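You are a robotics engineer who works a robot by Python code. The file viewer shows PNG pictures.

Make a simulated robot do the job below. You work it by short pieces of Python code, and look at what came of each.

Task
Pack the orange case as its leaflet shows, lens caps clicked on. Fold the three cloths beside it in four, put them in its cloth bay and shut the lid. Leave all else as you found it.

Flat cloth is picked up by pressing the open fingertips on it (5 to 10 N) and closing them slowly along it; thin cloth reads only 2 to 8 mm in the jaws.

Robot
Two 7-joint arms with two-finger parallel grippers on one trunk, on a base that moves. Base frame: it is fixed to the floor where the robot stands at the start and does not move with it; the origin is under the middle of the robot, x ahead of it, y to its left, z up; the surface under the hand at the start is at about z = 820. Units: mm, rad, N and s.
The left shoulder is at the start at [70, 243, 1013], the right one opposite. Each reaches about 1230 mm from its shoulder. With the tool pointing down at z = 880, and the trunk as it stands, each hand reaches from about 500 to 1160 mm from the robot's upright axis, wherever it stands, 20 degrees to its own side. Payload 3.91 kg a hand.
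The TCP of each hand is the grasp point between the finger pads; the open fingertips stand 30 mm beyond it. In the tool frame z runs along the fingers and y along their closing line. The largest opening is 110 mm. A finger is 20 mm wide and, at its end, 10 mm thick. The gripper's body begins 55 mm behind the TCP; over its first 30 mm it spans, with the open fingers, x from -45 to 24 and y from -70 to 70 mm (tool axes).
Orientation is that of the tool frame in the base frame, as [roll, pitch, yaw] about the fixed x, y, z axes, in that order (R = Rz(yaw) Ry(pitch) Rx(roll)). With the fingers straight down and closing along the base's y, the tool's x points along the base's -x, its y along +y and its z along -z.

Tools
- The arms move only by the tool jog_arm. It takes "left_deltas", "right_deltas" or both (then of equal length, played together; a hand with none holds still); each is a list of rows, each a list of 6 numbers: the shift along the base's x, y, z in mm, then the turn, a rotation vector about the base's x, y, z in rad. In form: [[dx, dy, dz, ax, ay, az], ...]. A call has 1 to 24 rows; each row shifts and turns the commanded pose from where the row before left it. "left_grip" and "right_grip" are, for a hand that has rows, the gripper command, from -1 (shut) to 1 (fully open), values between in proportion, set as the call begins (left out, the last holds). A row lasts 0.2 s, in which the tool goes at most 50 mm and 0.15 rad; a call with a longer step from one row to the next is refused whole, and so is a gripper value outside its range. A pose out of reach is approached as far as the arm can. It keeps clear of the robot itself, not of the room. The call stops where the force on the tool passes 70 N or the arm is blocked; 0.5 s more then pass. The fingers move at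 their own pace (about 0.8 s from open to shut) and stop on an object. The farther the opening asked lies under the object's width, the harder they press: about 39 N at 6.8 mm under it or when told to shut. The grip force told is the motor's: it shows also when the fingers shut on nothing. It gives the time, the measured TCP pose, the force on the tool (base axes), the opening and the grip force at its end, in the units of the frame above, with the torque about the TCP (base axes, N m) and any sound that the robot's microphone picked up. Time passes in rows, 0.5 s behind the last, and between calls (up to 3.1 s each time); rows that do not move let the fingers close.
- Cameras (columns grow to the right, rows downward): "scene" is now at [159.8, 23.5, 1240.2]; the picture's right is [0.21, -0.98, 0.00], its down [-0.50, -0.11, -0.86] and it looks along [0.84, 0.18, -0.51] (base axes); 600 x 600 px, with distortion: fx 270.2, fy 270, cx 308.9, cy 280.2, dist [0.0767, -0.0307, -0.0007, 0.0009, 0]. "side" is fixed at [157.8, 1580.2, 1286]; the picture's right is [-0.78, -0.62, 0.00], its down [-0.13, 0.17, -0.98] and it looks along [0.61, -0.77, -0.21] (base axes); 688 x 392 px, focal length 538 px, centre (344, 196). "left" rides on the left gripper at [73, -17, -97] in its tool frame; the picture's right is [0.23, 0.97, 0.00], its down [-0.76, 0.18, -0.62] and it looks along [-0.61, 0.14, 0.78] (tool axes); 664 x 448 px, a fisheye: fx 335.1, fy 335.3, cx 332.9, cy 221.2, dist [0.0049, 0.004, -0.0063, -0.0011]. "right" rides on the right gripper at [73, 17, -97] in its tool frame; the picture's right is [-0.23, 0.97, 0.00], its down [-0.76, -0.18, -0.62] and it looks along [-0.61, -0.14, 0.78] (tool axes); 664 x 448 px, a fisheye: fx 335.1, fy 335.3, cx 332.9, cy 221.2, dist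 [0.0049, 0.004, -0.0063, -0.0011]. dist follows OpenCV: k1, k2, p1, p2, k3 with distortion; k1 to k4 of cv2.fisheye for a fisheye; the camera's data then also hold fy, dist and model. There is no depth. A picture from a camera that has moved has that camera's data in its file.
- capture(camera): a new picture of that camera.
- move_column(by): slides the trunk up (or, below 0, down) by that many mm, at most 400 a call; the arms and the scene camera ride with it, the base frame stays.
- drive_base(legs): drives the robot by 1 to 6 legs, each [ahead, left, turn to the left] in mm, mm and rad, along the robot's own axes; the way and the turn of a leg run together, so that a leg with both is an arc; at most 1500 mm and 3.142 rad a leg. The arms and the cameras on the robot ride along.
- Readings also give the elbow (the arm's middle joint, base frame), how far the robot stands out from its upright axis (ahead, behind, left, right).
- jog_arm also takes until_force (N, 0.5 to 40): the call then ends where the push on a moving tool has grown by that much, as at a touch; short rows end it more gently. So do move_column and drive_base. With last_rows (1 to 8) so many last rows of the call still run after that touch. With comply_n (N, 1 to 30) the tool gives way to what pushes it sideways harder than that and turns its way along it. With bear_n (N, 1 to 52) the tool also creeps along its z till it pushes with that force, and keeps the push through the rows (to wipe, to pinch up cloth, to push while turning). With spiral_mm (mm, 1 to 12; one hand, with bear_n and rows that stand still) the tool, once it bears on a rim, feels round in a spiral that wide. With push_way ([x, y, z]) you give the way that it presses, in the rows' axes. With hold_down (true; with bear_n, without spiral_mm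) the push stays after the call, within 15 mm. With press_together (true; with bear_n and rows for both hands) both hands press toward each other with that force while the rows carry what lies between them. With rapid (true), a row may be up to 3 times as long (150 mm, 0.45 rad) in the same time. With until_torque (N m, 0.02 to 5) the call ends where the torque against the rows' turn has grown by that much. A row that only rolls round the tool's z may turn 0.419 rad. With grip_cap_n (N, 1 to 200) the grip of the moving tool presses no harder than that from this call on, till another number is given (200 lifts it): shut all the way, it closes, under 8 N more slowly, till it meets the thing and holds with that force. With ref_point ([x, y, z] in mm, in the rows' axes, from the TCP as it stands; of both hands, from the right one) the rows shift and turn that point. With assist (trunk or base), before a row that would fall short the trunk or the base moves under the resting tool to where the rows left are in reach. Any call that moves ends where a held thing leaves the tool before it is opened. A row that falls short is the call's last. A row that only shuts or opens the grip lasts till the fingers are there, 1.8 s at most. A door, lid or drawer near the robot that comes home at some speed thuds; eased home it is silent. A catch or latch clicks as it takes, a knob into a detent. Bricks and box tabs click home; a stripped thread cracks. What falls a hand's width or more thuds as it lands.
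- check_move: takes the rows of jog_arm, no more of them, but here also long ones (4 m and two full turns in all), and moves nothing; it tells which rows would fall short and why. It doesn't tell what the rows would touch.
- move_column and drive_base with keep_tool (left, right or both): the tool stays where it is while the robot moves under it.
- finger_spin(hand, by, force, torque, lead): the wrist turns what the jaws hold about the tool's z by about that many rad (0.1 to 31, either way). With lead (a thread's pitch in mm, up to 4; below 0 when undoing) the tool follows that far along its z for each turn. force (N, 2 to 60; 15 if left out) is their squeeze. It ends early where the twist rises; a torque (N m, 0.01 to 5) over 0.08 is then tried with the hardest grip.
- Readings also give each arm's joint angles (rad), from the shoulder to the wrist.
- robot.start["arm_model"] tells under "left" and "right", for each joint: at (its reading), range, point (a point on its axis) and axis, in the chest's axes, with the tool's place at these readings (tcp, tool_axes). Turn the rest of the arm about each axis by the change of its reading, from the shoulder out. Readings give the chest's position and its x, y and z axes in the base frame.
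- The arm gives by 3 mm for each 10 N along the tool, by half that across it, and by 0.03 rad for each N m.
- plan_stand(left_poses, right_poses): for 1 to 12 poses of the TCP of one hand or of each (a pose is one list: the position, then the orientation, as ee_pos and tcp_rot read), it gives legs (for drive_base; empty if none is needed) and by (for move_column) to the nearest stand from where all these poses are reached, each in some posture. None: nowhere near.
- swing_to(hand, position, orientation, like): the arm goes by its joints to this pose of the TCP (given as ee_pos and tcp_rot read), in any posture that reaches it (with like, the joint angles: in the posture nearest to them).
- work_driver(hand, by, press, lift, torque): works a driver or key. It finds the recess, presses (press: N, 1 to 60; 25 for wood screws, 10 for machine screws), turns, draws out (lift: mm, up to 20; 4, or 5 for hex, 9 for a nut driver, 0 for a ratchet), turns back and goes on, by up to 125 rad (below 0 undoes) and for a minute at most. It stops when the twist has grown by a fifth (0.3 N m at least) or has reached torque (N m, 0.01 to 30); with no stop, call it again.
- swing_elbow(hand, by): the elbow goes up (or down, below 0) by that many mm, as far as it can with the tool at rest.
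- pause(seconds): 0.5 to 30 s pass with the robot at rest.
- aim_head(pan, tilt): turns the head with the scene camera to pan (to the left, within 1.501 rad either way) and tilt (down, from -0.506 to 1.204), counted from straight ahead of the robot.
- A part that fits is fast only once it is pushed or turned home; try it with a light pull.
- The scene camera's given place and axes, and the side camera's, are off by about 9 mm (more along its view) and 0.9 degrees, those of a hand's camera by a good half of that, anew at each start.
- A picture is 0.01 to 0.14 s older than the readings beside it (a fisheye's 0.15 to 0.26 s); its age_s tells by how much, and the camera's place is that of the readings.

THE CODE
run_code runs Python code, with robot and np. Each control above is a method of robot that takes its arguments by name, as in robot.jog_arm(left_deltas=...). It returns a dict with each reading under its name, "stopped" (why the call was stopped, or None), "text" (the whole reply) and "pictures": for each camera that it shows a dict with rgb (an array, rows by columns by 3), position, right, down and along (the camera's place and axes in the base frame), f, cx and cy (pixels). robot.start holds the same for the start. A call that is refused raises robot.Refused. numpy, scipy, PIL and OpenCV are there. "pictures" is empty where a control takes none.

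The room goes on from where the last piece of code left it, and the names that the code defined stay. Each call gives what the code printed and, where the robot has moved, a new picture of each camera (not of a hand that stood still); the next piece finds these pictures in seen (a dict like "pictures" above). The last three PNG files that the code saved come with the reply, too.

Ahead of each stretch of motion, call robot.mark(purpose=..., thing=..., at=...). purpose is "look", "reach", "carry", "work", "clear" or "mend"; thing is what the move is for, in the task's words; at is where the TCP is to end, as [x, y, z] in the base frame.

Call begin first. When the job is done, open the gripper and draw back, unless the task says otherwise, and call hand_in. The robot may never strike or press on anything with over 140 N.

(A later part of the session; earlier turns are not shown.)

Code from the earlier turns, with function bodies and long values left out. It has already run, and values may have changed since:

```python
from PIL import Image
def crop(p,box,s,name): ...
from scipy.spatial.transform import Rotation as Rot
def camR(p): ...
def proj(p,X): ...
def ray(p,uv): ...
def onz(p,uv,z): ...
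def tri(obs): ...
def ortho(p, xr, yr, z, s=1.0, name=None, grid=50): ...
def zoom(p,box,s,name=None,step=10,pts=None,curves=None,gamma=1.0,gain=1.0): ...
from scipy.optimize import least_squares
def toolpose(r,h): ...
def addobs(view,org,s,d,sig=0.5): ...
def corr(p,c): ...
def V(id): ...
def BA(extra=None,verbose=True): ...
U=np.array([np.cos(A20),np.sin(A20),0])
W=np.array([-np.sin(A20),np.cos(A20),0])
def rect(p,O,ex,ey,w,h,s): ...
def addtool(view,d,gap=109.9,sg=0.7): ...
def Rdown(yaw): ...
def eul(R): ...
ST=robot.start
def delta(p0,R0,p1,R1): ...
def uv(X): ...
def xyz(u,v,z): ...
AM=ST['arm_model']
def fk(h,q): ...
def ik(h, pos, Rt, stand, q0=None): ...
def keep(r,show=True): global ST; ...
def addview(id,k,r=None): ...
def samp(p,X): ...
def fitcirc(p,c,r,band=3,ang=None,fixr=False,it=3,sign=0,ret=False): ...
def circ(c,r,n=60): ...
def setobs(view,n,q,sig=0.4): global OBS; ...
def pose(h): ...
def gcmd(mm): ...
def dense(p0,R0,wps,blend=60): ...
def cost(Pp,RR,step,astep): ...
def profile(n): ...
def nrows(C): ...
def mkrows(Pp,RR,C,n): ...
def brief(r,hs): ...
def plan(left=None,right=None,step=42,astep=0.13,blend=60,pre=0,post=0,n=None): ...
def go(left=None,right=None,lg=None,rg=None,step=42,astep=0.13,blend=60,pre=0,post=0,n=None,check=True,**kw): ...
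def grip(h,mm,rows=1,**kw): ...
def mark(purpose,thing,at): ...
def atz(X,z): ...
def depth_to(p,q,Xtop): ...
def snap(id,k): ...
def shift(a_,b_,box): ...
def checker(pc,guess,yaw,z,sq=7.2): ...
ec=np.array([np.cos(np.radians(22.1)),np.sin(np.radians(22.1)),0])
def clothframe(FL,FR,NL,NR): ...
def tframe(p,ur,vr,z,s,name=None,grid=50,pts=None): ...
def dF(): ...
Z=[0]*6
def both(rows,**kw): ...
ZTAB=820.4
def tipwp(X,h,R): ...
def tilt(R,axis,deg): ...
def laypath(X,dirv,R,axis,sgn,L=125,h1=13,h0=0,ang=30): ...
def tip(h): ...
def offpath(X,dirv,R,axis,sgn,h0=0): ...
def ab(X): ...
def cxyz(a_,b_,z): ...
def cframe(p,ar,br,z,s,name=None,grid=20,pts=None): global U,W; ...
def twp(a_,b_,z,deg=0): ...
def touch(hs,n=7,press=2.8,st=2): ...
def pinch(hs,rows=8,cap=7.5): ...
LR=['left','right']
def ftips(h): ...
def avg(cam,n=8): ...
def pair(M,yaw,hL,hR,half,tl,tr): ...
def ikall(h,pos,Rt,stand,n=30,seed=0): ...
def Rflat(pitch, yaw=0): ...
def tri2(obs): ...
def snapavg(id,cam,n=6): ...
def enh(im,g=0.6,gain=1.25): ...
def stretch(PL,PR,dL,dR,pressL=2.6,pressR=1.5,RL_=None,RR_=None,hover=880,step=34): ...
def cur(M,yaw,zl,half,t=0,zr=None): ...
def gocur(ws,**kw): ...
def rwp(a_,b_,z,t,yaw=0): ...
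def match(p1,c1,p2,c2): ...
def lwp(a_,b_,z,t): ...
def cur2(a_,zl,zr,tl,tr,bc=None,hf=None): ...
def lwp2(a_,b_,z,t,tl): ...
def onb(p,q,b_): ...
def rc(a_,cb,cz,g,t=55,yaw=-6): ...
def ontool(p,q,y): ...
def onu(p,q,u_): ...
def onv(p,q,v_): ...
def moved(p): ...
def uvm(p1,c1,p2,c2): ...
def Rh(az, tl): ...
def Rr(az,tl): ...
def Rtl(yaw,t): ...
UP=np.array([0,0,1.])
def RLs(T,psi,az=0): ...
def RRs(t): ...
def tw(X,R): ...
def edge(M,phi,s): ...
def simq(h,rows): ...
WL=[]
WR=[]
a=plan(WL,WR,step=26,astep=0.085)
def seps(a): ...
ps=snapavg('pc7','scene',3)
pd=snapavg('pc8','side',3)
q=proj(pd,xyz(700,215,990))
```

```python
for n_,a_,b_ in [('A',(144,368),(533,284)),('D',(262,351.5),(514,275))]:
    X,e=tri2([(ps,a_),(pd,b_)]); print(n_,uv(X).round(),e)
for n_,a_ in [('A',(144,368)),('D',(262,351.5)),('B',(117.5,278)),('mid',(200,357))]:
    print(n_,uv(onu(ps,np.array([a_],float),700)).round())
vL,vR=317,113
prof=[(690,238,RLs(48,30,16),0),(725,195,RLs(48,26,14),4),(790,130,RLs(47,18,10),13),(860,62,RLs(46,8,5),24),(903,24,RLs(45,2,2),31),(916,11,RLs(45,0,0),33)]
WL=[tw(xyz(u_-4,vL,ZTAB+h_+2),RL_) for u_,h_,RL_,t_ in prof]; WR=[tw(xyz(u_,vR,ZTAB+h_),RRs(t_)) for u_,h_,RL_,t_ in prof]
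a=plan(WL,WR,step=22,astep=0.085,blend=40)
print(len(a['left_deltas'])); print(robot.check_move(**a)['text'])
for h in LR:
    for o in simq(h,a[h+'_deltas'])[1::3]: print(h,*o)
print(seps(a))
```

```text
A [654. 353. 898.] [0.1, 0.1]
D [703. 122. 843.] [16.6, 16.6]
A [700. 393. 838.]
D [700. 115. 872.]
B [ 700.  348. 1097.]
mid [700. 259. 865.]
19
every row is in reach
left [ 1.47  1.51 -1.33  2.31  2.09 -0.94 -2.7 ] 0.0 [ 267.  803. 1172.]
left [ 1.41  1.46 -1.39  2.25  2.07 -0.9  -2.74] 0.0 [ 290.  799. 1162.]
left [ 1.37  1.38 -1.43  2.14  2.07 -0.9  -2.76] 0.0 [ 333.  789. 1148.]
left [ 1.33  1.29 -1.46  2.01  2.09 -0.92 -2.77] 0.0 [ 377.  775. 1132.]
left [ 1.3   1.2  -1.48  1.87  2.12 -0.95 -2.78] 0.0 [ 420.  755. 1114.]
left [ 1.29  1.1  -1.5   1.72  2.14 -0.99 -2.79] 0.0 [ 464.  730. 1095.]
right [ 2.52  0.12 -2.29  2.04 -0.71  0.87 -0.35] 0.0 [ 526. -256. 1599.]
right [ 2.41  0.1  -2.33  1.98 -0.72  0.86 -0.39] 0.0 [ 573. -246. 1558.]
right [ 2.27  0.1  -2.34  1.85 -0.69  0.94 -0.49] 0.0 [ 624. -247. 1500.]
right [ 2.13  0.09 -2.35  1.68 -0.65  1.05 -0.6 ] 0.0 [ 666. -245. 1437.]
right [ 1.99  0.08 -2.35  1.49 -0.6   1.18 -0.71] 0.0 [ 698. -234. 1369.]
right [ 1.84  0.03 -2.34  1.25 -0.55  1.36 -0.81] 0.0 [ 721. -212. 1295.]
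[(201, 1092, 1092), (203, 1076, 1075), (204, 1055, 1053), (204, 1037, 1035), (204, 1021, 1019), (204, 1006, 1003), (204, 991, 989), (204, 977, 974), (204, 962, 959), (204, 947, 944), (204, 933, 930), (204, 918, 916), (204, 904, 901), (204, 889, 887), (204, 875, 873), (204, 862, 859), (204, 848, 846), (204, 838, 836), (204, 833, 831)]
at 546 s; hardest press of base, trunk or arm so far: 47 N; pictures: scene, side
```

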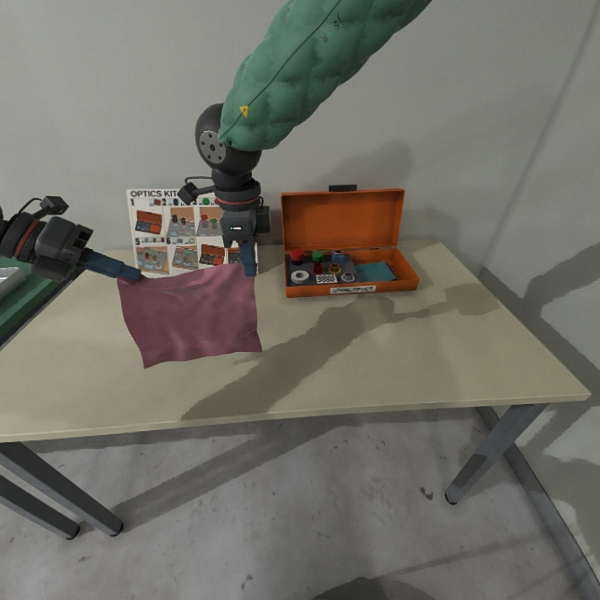

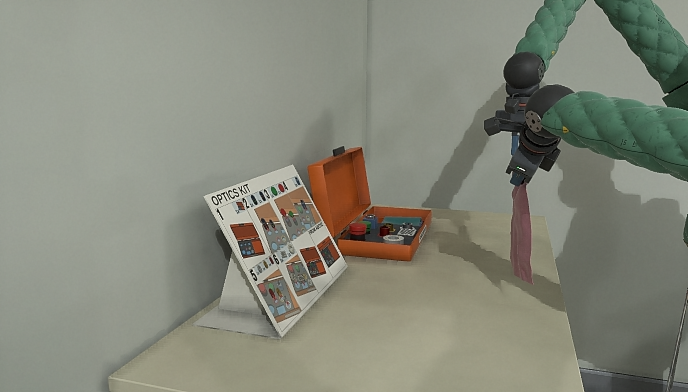

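```python
prof=[(703,232,RLs(48,29,17),1),(735,192,RLs(48,25,15),5),(797,130,RLs(47,17,11),13),(868,62,RLs(46,7,6),24),(911,25,RLs(45,1,3),31),(928,12,RLs(45,-1,2),33)]
WL=[tw(xyz(u_-2,vL,ZTAB+h_+3),RL_) for u_,h_,RL_,t_ in prof]; WR=[tw(xyz(u_,vR,ZTAB+h_),RRs(t_)) for u_,h_,RL_,t_ in prof]
mark('mend','pink cloth',WR[-1][0])
r=go(left=WL,right=WR,step=22,astep=0.085,blend=40,post=1)
ps=snapavg('pc9','scene',3); pd=snapavg('pc10','side',3)
tframe(ps,(620,1020),(20,440),821,2,'a.png')
q=proj(pd,xyz(810,215,840)); zoom(pd,(q[0]-100,q[1]-70,q[0]+100,q[1]+50),5,'b.png',gamma=0.7)
```

```text
left uv [925.4 338.4 856.3] xyz [753.8 634.5 856.3] rot [  44.9    -0.69 -157.08] gap 1.8 gF 19.2 F [-2.2, 0.4, 1.6] T [0.12, -0.17, 0.17] elbow [ 483.  715. 1089.] q [1.279, 1.058, -1.492, 1.644, 2.142, -1.007, -2.768]
right uv [944.  112.  857.3] xyz [848.8 428.1 857.3] rot [-33.09  -0.4  -70.62] gap 1.8 gF 20.2 F [0.0, -0.2, -0.3] T [-0.03, -0.01, 0.02] elbow [ 732. -229. 1237.] q [1.73, 0.066, -2.192, 1.136, -0.688, 1.487, -0.773]
t 550.5 stopped: None | ["left joints allow a turn about the tool's z of: [0.175, -6.109]", "right joints allow a turn about the tool's z of: [4.014, -2.269]", 'hardest press of base, trunk or arm so far: 47 N', 'stops so far: 1']
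at 550 s; hardest press of base, trunk or arm so far: 47 N; pictures: scene, right, left, side, a.png, b.png
```

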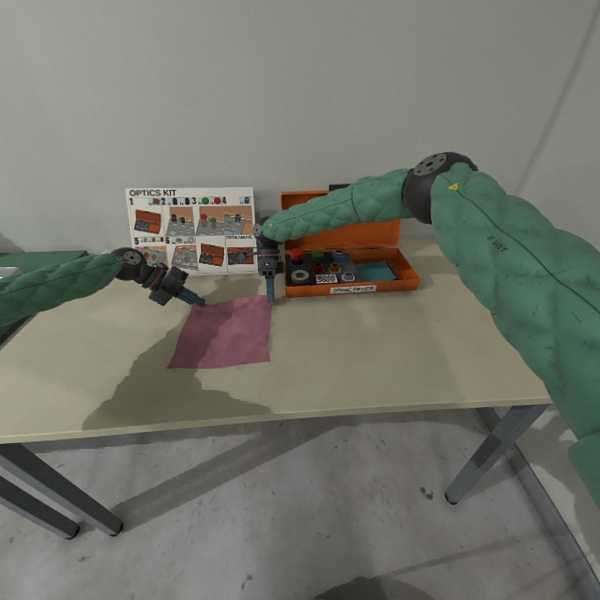

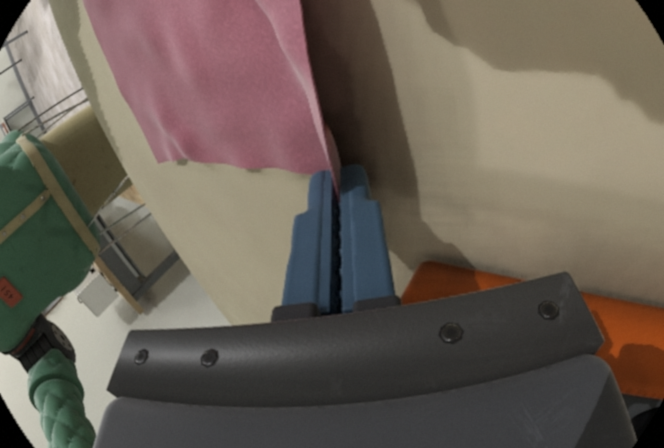

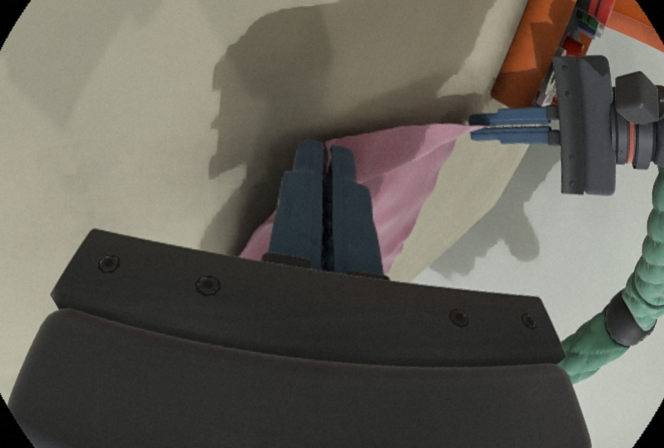

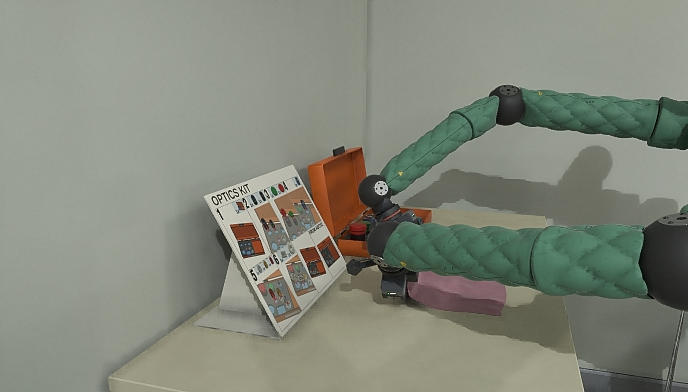

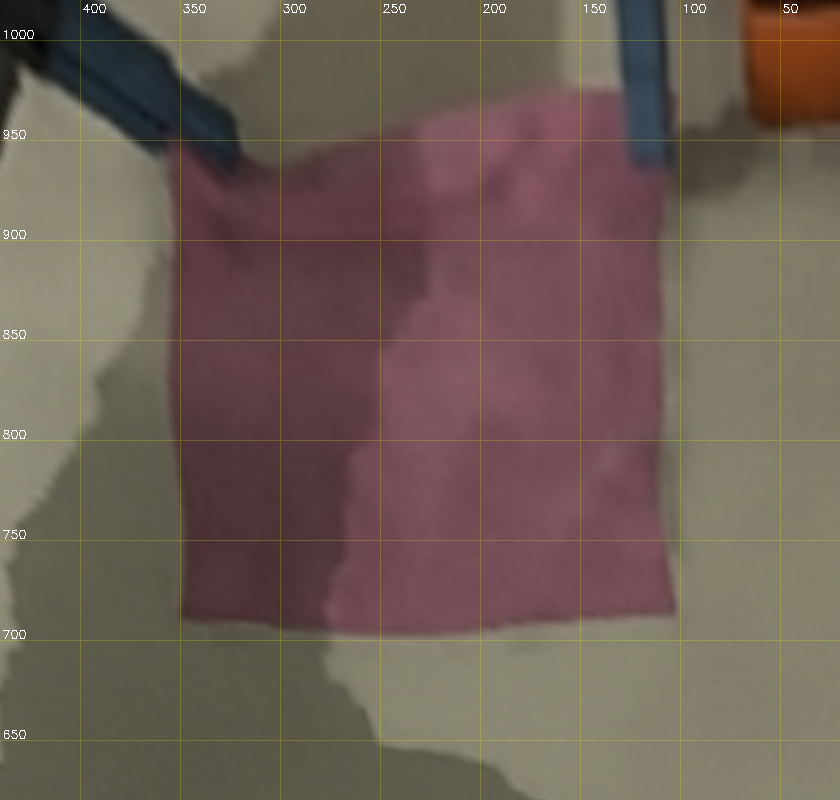

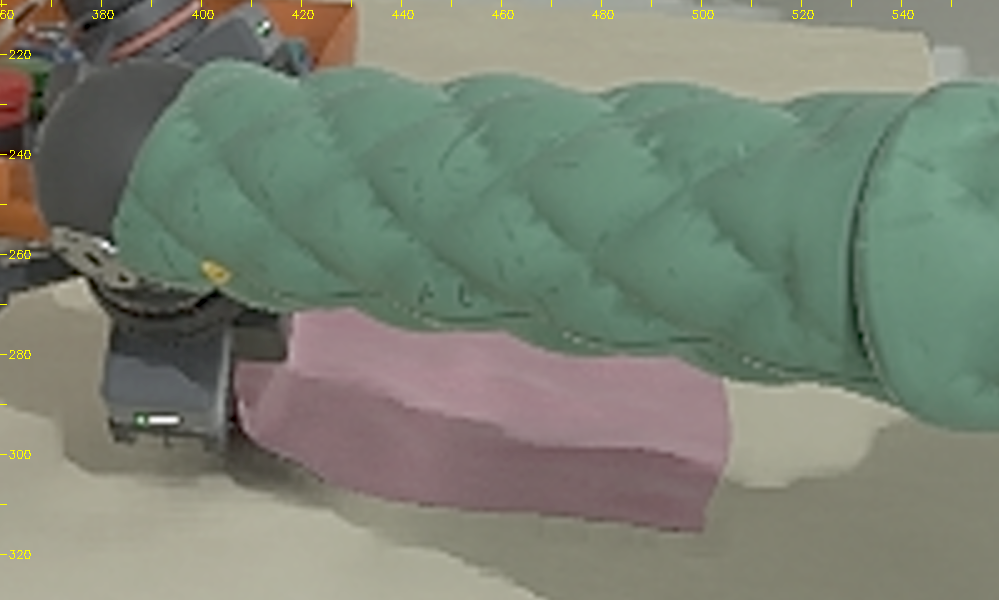

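```python
pL,RL_=pose('left'); pR,RR_=pose('right')
mark('clear','pink cloth',pR-45*RR_[:,2])
r=go(left=[(pL-20*RL_[:,2]+8*W,RL_),(pL-42*RL_[:,2]+10*W,RL_)],right=[(pR-18*RR_[:,2]+6*U,RR_),(pR-38*RR_[:,2]+6*U,RR_)],lg=14,rg=14,step=14,pre=2,blend=10)
ps=snapavg('pc11','scene',3)
tframe(ps,(620,1020),(20,440),821,2,'a.png')
```

```text
left uv [924.4 377.9 886.3] xyz [739.4 671.3 886.3] rot [  45.01   -0.8  -157.2 ] gap 13.6 gF 0.1 F [-2.0, 0.2, 1.6] T [0.13, -0.15, 0.16] elbow [ 465.  728. 1104.] q [1.309, 1.103, -1.48, 1.632, 2.178, -1.07, -2.8]
right uv [971.  112.6 889.1] xyz [873.9 437.9 889.1] rot [-33.32  -0.4  -70.62] gap 13.6 gF 0.0 F [-0.1, -0.1, 0.0] T [-0.03, -0.02, 0.03] elbow [ 730. -216. 1245.] q [1.745, 0.042, -2.19, 1.049, -0.661, 1.555, -0.81]
t 552.5 stopped: None | ["left joints allow a turn about the tool's z of: [0.175, -6.283]", "right joints allow a turn about the tool's z of: [4.014, -2.269]", 'hardest press of base, trunk or arm so far: 47 N', 'stops so far: 1']
at 553 s; hardest press of base, trunk or arm so far: 47 N; pictures: scene, right, left, side, a.png
```

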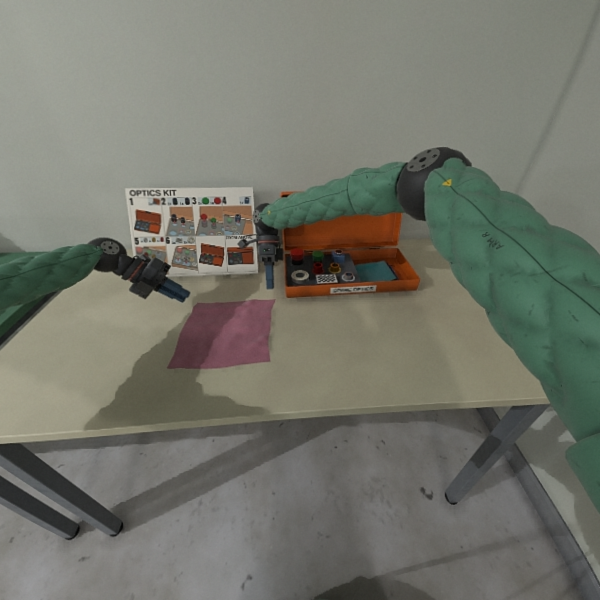

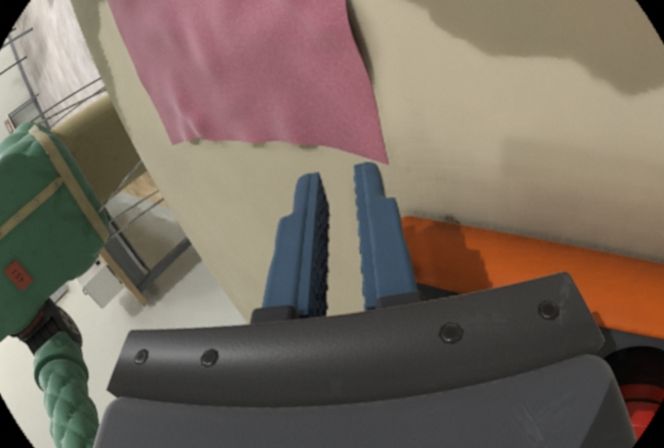

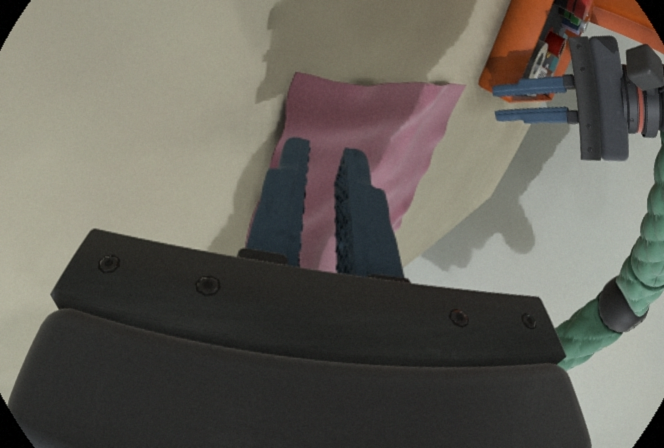

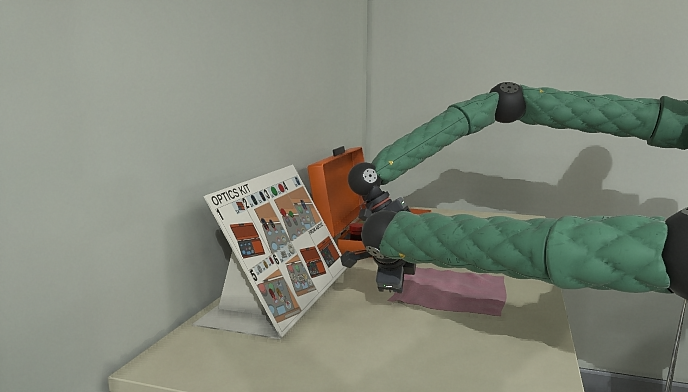

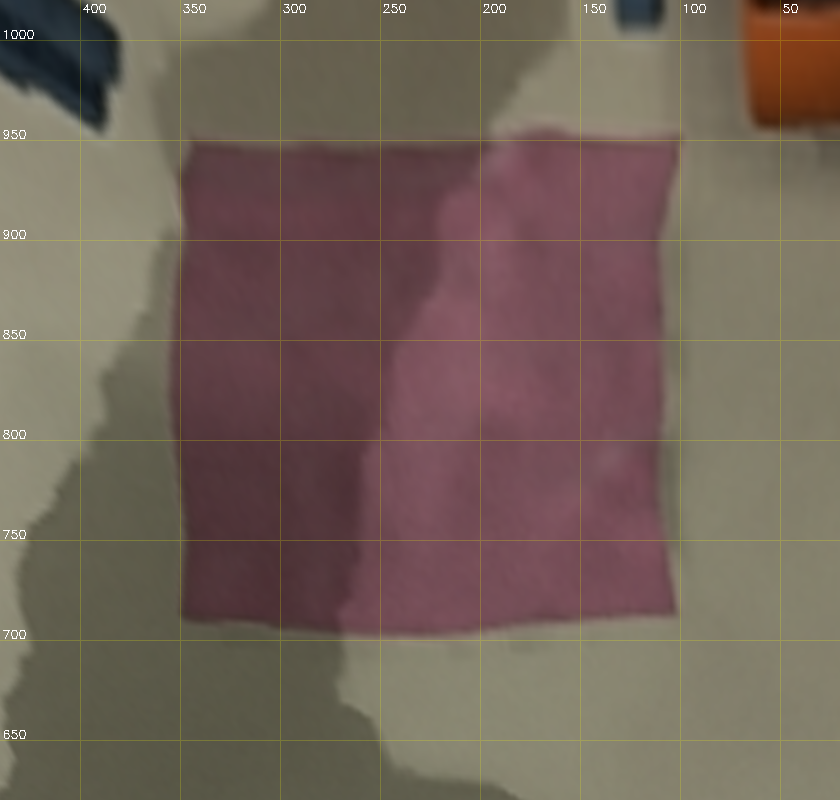

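```python
pr=snapavg('pc12','right',3); pl=snapavg('pc13','left',3)
ims=[tframe(p,(680,990),(70,390),821.5,1.6) for p in (ps,pr,pl)]
Image.fromarray(np.hstack([enh(i,0.7,1.3) for i in ims])).save('a.png')
for n_,p,q in [('R FR',pr,(388,164)),('R NR',pr,(171,145)),('L FL',pl,(296,72)),('L FR',pl,(465,85))]:
    print(n_,uv(onz(p,np.array([q],float),821.5)).round(1))
print(uv(onz(ps,np.array([(167.5,368.5),(270,361.5),(274.5,299.5),(194,303)],float),821.5)[0]))
```

```text
R FR [955.1  97.9 821.5]
R NR [712.5  99.5 821.5]
L FL [951.7 346.  821.5]
L FR [953.1 107.  821.5]
[708.5  346.02 821.5 ]
at 553 s; hardest press of base, trunk or arm so far: 47 N; pictures: a.png
```

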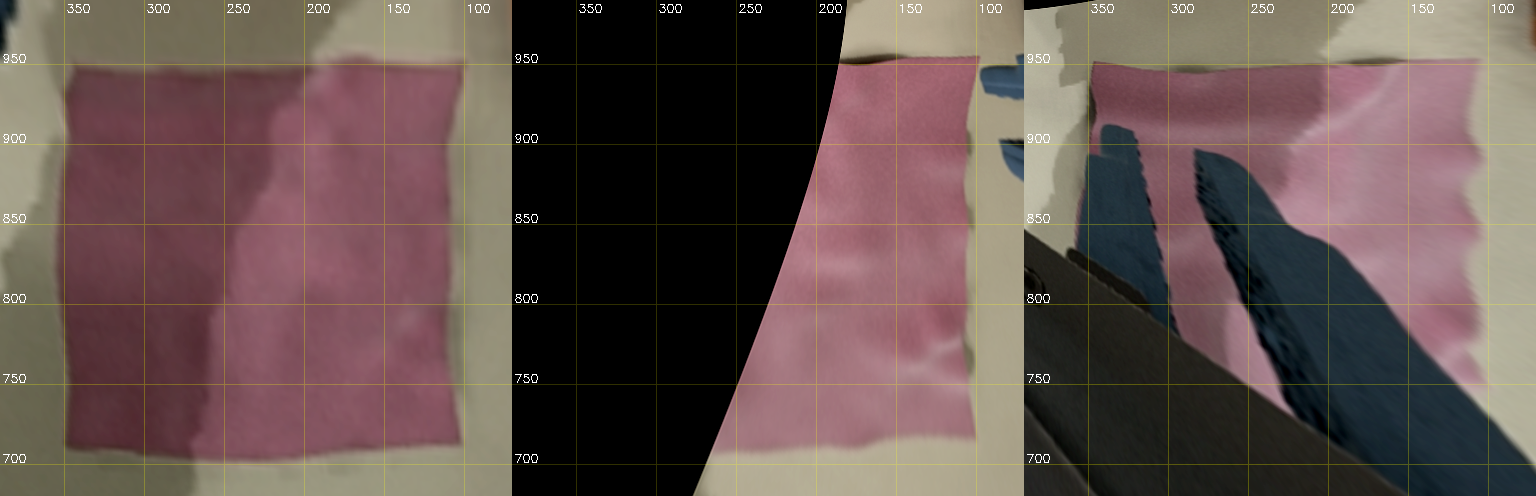

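```python
C,e,d,w,yw=clothframe(xyz(949,350,0),xyz(953,103,0),xyz(708,351,0),xyz(712,104,0))
yd=np.degrees(yw); half=92; M=C+1.5*d-0.5*e; RP=Rdown(yw-np.pi/2)
PL=M+half*d; PR=M-half*d
print(uv(M),yd,w,uv(PL),uv(PR))
mark('reach','pink cloth',atz(PL,851))
r=go(left=[(atz(PL+10*U+6*W,900),RP),(atz(PL,880),RP),(atz(PL,858),RP)],right=[(atz(PR+40*U,905),tilt(RP,W,6)),(atz(PR,884),RP),(atz(PR,858),RP)],lg=44,rg=44,step=30,astep=0.14,blend=20,grip_cap_n=200)
pr=snapavg('pc14','right',2); pl=snapavg('pc15','left',2); ps=snapavg('pc16','scene',2)
ims=[tframe(p,(680,990),(70,390),821.5,1.6,pts=[PL,PR]) for p in (ps,pr,pl)]
Image.fromarray(np.hstack([enh(i,0.7,1.3) for i in ims])).save('a.png')
```

```text
[829.98 228.49   0.  ] 20.927785774461675 247.03238654071262 [828.49 320.48   0.  ] [831.47 136.5    0.  ]
left uv [827.7 320.5 858. ] xyz [668.2 584.3 858. ] rot [ -0.09   0.   -69.08] gap 43.8 gF 0.1 F [0.0, -0.3, -0.2] T [0.03, -0.01, -0.01] elbow [ 515.  701. 1165.] q [1.576, 1.009, -1.806, 1.976, 1.473, -1.356, -0.576]
right uv [830.8 136.3 858.4] xyz [734.1 412.2 858.4] rot [  0.32   0.23 -68.79] gap 43.8 gF 0.0 F [0.2, -0.1, -0.1] T [-0.03, 0.02, 0.04] elbow [ 704. -254. 1353.] q [1.957, 0.11, -2.264, 1.74, -1.234, 0.899, -0.216]
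t 556.2 stopped: None | ["left joints allow a turn about the tool's z of: [2.269, -3.491]", "right joints allow a turn about the tool's z of: [3.491, -2.793]", 'hardest press of base, trunk or arm so far: 47 N', 'stops so far: 1']
at 556 s; hardest press of base, trunk or arm so far: 47 N; pictures: scene, right, left, side, a.png
```

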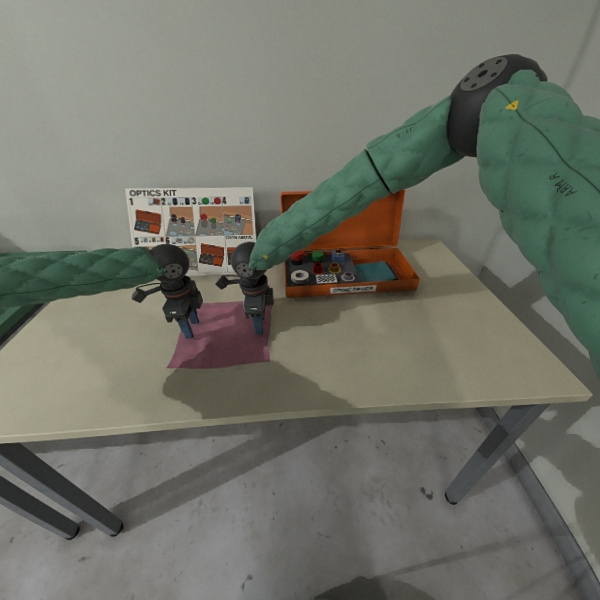

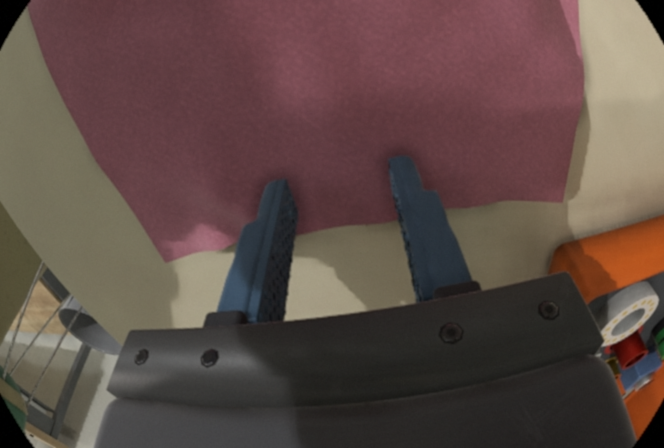

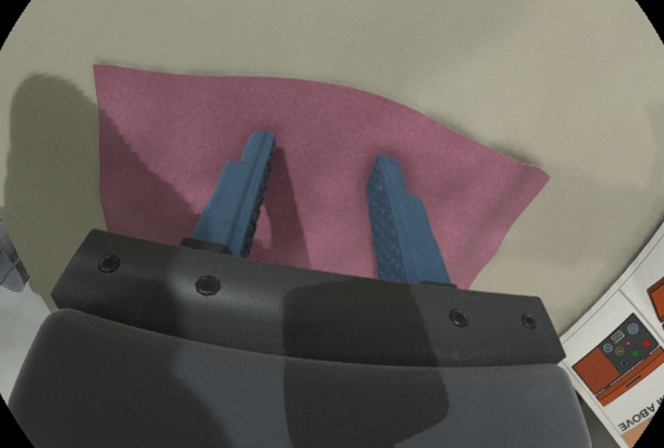

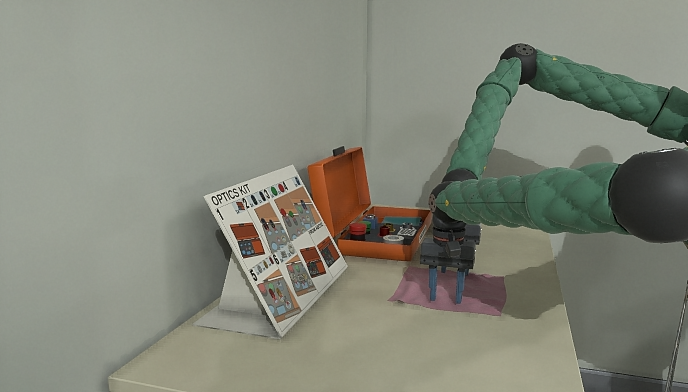

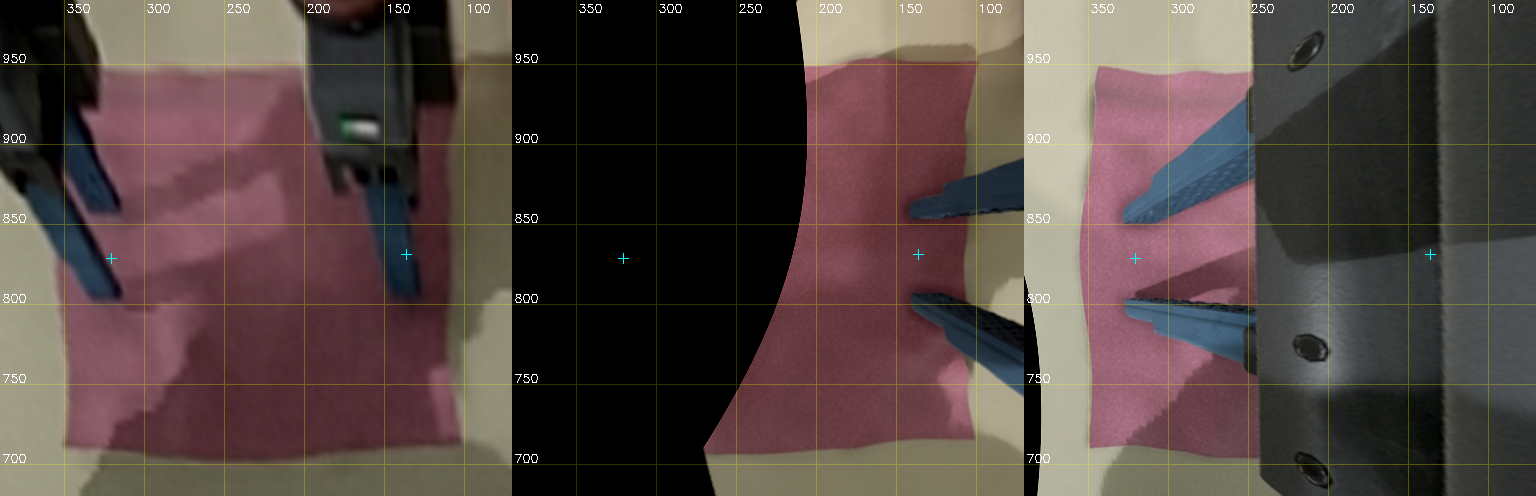

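```python
mark('work','pink cloth',atz(PL,850))
rows=[[0,0,-1.7,0,0,0]]*7+[[0,0,-2.7,0,0,0],Z]
rowsR=[[*(1.0*U[:2]),-1.9,0,0,0]]*2+rows[2:]
r=keep(robot.jog_arm(left_deltas=rows,right_deltas=rowsR,until_force=3,last_rows=2),False); brief(r,LR)
```

```text
left uv [828.3 320.8 851.3] xyz [668.6 584.7 851.3] rot [  0.02   0.   -69.08] gap 43.8 gF 0.2 F [0.4, 0.6, 4.0] T [0.04, -0.03, 0.0] elbow [ 515.  700. 1162.] q [1.566, 1.007, -1.806, 1.97, 1.464, -1.347, -0.576]
right uv [832.8 136.  851.5] xyz [736.1 412.6 851.5] rot [  0.21   0.23 -68.79] gap 43.8 gF 0.1 F [0.5, 0.9, 5.7] T [-0.11, 0.08, 0.0] elbow [ 706. -253. 1347.] q [1.944, 0.108, -2.267, 1.73, -1.237, 0.897, -0.22]
t 558.3 stopped: None | ["left joints allow a turn about the tool's z of: [2.269, -3.491]", "right joints allow a turn about the tool's z of: [3.491, -2.793]", 'a touch in row 6; it went on from row 8', 'hardest press of base, trunk or arm so far: 47 N', 'stops so far: 1']
at 558 s; hardest press of base, trunk or arm so far: 47 N; pictures: scene, right, left, side
```

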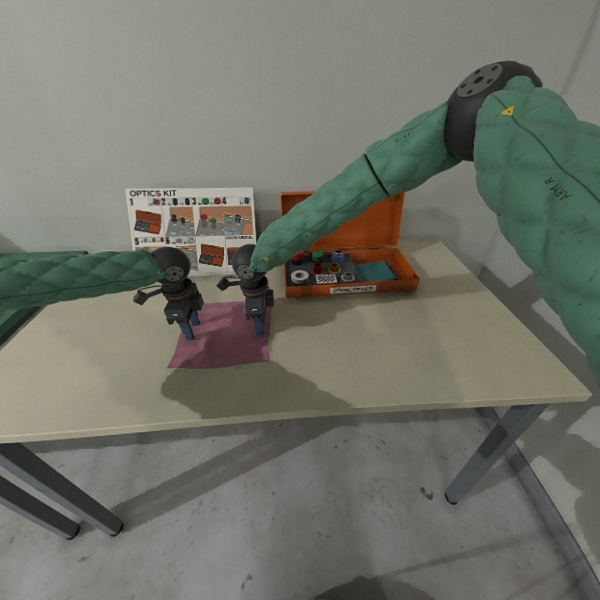

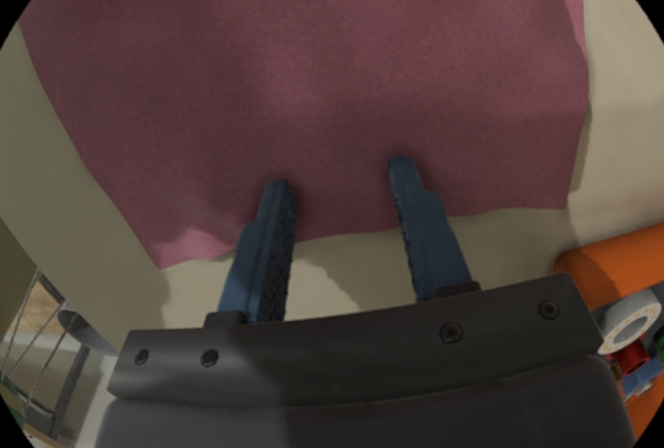

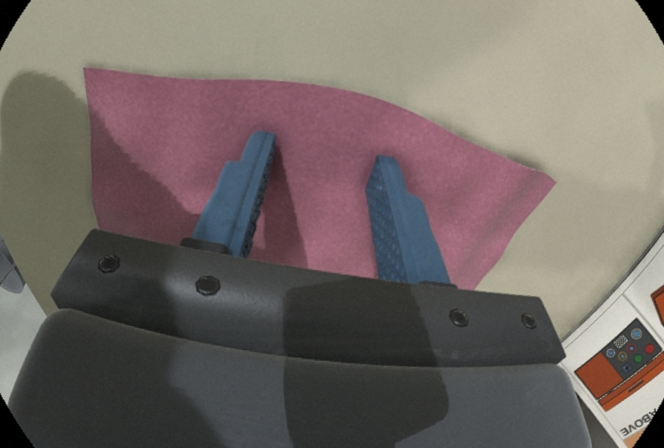

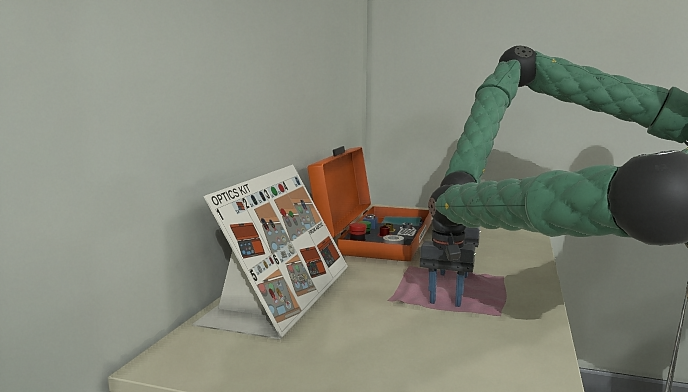

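```python
r=keep(robot.jog_arm(left_deltas=[[0,0,-0.7,0,0,0]]+[Z]*5,right_deltas=[Z]*6,left_grip=-1,right_grip=-1,grip_cap_n=7.5),False); brief(r,LR)
pr=snapavg('pc17','right',2); pl=snapavg('pc18','left',2); ps=snapavg('pc19','scene',2)
ims=[tframe(p,(680,990),(70,390),821.5,1.6,pts=[PL,PR]) for p in (ps,pr,pl)]
Image.fromarray(np.hstack([enh(i,0.7,1.3) for i in ims])).save('a.png')
cframe(ps,(940,1200),(-440,-180),848,3,'b.png')
```

```text
left uv [828.9 320.3 851.3] xyz [669.4 584.5 851.3] rot [ -0.21  -0.11 -69.08] gap 2.1 gF 9.6 F [-0.5, -0.1, 6.4] T [0.05, 0.05, -0.01] elbow [ 516.  700. 1161.] q [1.564, 1.005, -1.803, 1.965, 1.468, -1.349, -0.579]
right uv [832.7 136.6 851.4] xyz [735.8 413.2 851.4] rot [  0.38  -0.11 -69.02] gap 2.1 gF 8.7 F [-0.5, 0.0, 6.1] T [-0.05, 0.0, 0.0] elbow [ 706. -251. 1347.] q [1.944, 0.105, -2.267, 1.728, -1.241, 0.899, -0.213]
t 562.3 stopped: None | ["left joints allow a turn about the tool's z of: [2.269, -3.491]", "right joints allow a turn about the tool's z of: [3.491, -2.793]", 'hardest press of base, trunk or arm so far: 47 N', 'stops so far: 1']
at 562 s; hardest press of base, trunk or arm so far: 47 N; pictures: scene, right, left, side, a.png, b.png
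```

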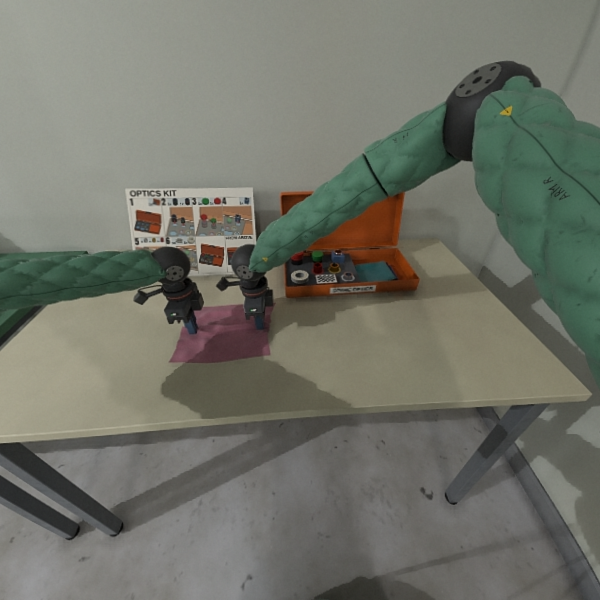

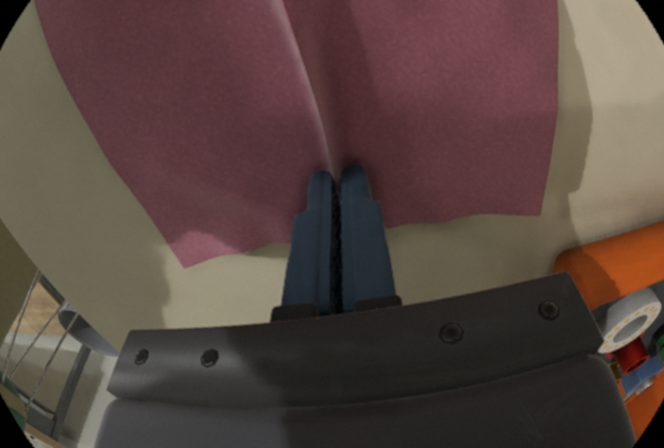

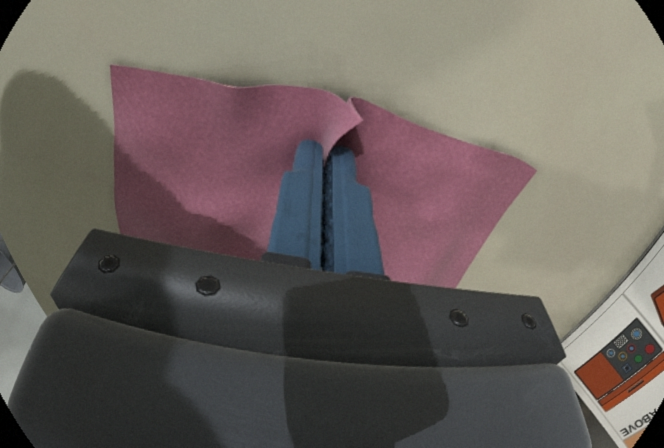

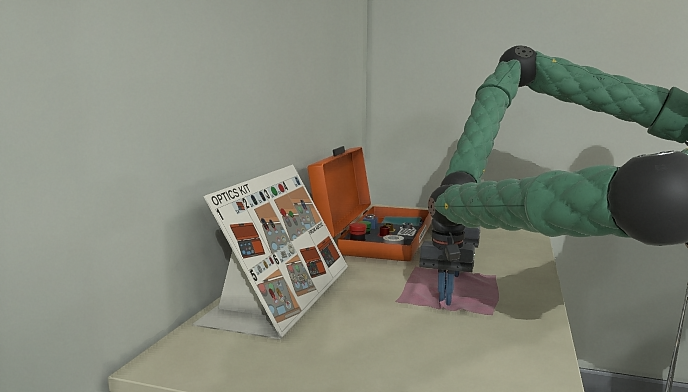

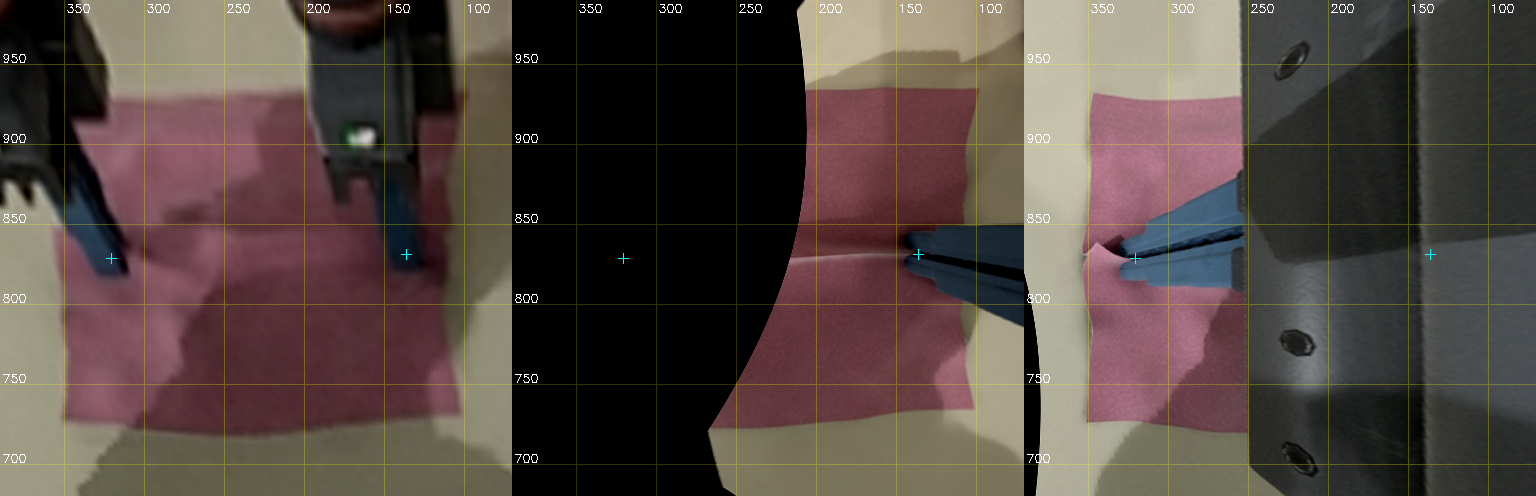

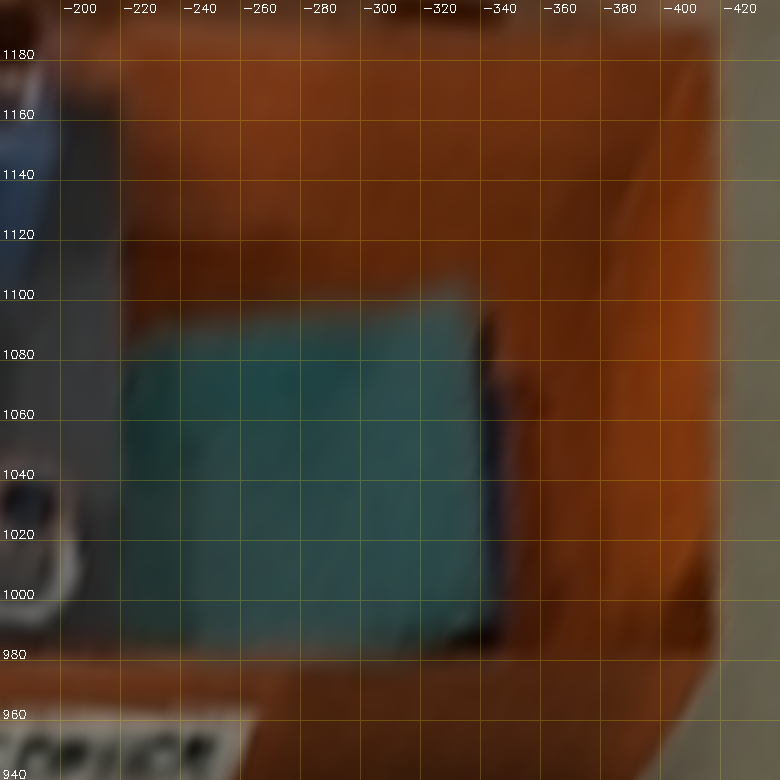

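```python
BC=-349
def longrows(h,ws):
    p,R=pose(h); rows=[]
    for P,Q in ws:
        rows.append([*(P-p),*Rot.from_matrix(Q@R.T).as_rotvec()]); p,R=P,Q
    return [[float(x) for x in r_] for r_ in rows]
ws=[cur(M,yd,965,half),cur2(880,968,970,0,0),cur2(905,962,966,-4,-6),cur2(935,944,948,-6,-10),cur2(985,933,938,-7,-14),cur2(1035,908,912,-7,-14),cur2(1070,885,889,-7,-14),cur2(1086,872,877,-7,-14)]
wl=[w_[0] for w_ in ws]+[lwp(1092,-259,861,-5),lwp(1099,-259,900,-2),lwp2(1042,-378,872,0,20),lwp2(1042,-384,831,0,20)]
wr=[w_[1] for w_ in ws]+[(cxyz(1080,-465,965),tilt(Rdown(np.radians(-40)),ec,10)),(cxyz(1055,-505,962),tilt(Rdown(0),ec,32)),rwp(1046,-492,912,48,-3),rc(1042,-434,835,58),rwp(1042,-403.5,877,55,-6),rwp(1043,-348,952,6),rwp(1043,-256,861,-20)]
print(robot.check_move(left_deltas=longrows('left',wl))['text']); print(robot.check_move(right_deltas=longrows('right',wr))['text'])
for h,w_ in (('left',wl),('right',wr)):
    a=plan(**{h:w_},step=60,astep=0.15,blend=5)
    for o in simq(h,a[h+'_deltas'])[1::3]: print(h,*o)
```

```text
left hand would fall short: row 2, 3, 4, 5, 6, 7, 8, 9, 10, 11, 12 (row 2: the arm would meet the other arm; short by 449.0 mm and 0.017 rad; another posture of the arm reaches the last pose; with assist the robot looks for a place from which the rows are in reach)
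every row is in reach
left [ 1.64  1.02 -1.76  1.98  1.55 -1.44 -0.59] 0.0 [ 513.  705. 1186.]
left [ 1.71  0.86 -1.71  1.97  1.65 -1.51 -0.45] 0.0 [ 576.  650. 1220.]
left [ 1.7   0.56 -1.69  1.84  1.66 -1.5  -0.27] 0.0 [ 673.  517. 1228.]
left [ 1.68  0.25 -1.67  1.6   1.68 -1.5  -0.19] 0.0 [ 728.  359. 1228.]
left [ 1.62 -0.01 -1.65  1.17  1.75 -1.55 -0.36] 0.0 [ 737.  223. 1195.]
left [ 1.51 -0.35 -1.69  0.26  1.72 -1.58 -0.92] 0.1 [ 689.   41. 1135.]
left [ 1.49 -0.23 -1.6   0.65  1.72 -1.26 -0.68] 0.0 [ 712.  104. 1129.]
right [ 2.01  0.14 -2.21  1.75 -1.16  0.98 -0.26] 0.0 [ 692. -268. 1384.]
right [ 2.11  0.34 -2.21  1.84 -1.13  1.06 -0.38] 0.0 [ 651. -373. 1423.]
right [ 2.16  0.61 -2.31  1.9  -1.19  1.1  -0.59] 0.0 [ 589. -508. 1408.]
right [ 2.21  0.85 -2.4   1.84 -1.23  1.18 -0.86] 0.0 [ 513. -609. 1376.]
right [ 2.07  0.79 -2.38  1.48 -1.08  1.36 -1.17] 0.0 [ 558. -586. 1341.]
right [ 1.78  0.53 -2.3   0.9  -0.97  1.45 -1.45] 0.0 [ 671. -469. 1250.]
right [ 1.85  0.68 -2.2   1.06 -1.    1.31 -1.79] 0.0 [ 624. -537. 1271.]
right [ 1.8   0.79 -2.07  1.09 -0.93  1.27 -2.24] 0.0 [ 592. -582. 1247.]
right [ 1.7   0.84 -1.93  1.03 -0.8   1.36 -2.74] 0.0 [ 578. -602. 1210.]
right [ 1.12  0.81 -0.86  0.98 -1.21  1.62 -3.  ] 0.2 [ 557. -595. 1025.]
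right [ 1.04  0.8  -0.86  1.18 -1.23  1.47 -2.87] 0.0 [ 548. -591.  995.]
right [ 1.22  0.78 -1.04  1.3  -1.54  1.59 -2.69] 0.0 [ 584. -578. 1052.]
right [ 1.34  0.68 -1.23  1.37 -1.83  1.75 -2.55] 0.0 [ 629. -533. 1082.]
right [ 1.35  0.55 -1.39  1.36 -2.03  1.82 -2.43] 0.0 [ 665. -472. 1073.]
at 562 s; hardest press of base, trunk or arm so far: 47 N; pictures: scene, side
```

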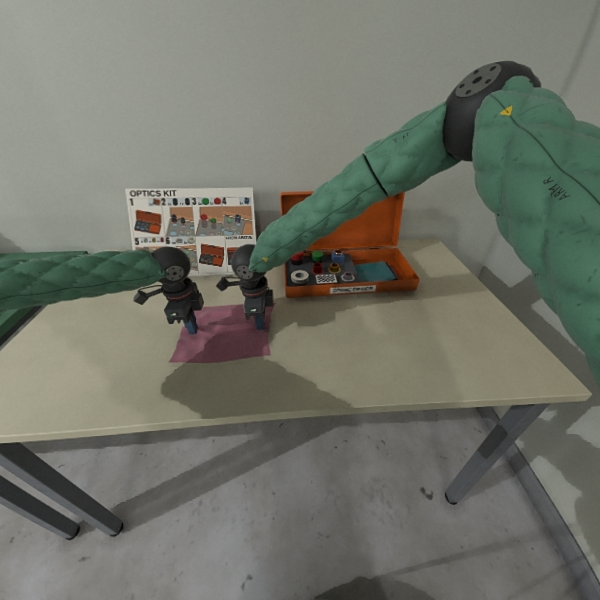

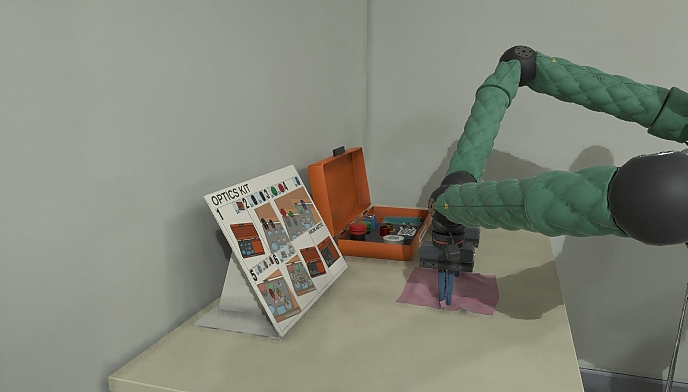

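```python
print(robot.check_move(left_deltas=longrows('left',wl),right_deltas=longrows('right',wr[:12]))['text'])
mark('carry','pink cloth',cur2(890,968,970,-2,-3)[1][0])
r=gocur([cur(M,yd,955,half),cur(M,yd,962,half)],step=24,grip_cap_n=20,blend=5)
pr=snapavg('pc20','right',2); pl=snapavg('pc21','left',2); ps=snapavg('pc22','scene',3); pd=snapavg('pc23','side',3)
q=proj(ps,atz(M,910)); zoom(ps,(q[0]-80,q[1]-60,q[0]+80,q[1]+50),6,'a.png',gamma=0.7)
q=proj(pd,atz(M,910)); zoom(pd,(q[0]-60,q[1]-50,q[0]+60,q[1]+50),7,'b.png',gamma=0.7)
```

```text
every row is in reach
left uv [828.2 321.2 989. ] xyz [668.4 585.1 989. ] rot [  0.09   0.11 -69.08] gap 2.1 gF 19.8 F [-0.3, -0.3, -0.4] T [0.01, -0.04, 0.0] elbow [ 503.  708. 1209.] q [1.707, 1.031, -1.707, 2.004, 1.613, -1.522, -0.585]
right uv [831.8 136.3 989.8] xyz [735.  412.6 989.8] rot [ -0.09   0.   -69.02] gap 2.1 gF 18.6 F [0.0, 0.0, -0.4] T [0.01, 0.0, -0.01] elbow [ 673. -286. 1418.] q [2.082, 0.175, -2.152, 1.761, -1.107, 1.052, -0.279]
t 564.6 stopped: None | ["left joints allow a turn about the tool's z of: [2.269, -3.491]", "right joints allow a turn about the tool's z of: [3.665, -2.793]", 'hardest press of base, trunk or arm so far: 47 N', 'stops so far: 1']
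at 565 s; hardest press of base, trunk or arm so far: 47 N; pictures: scene, right, left, side, a.png, b.png
```

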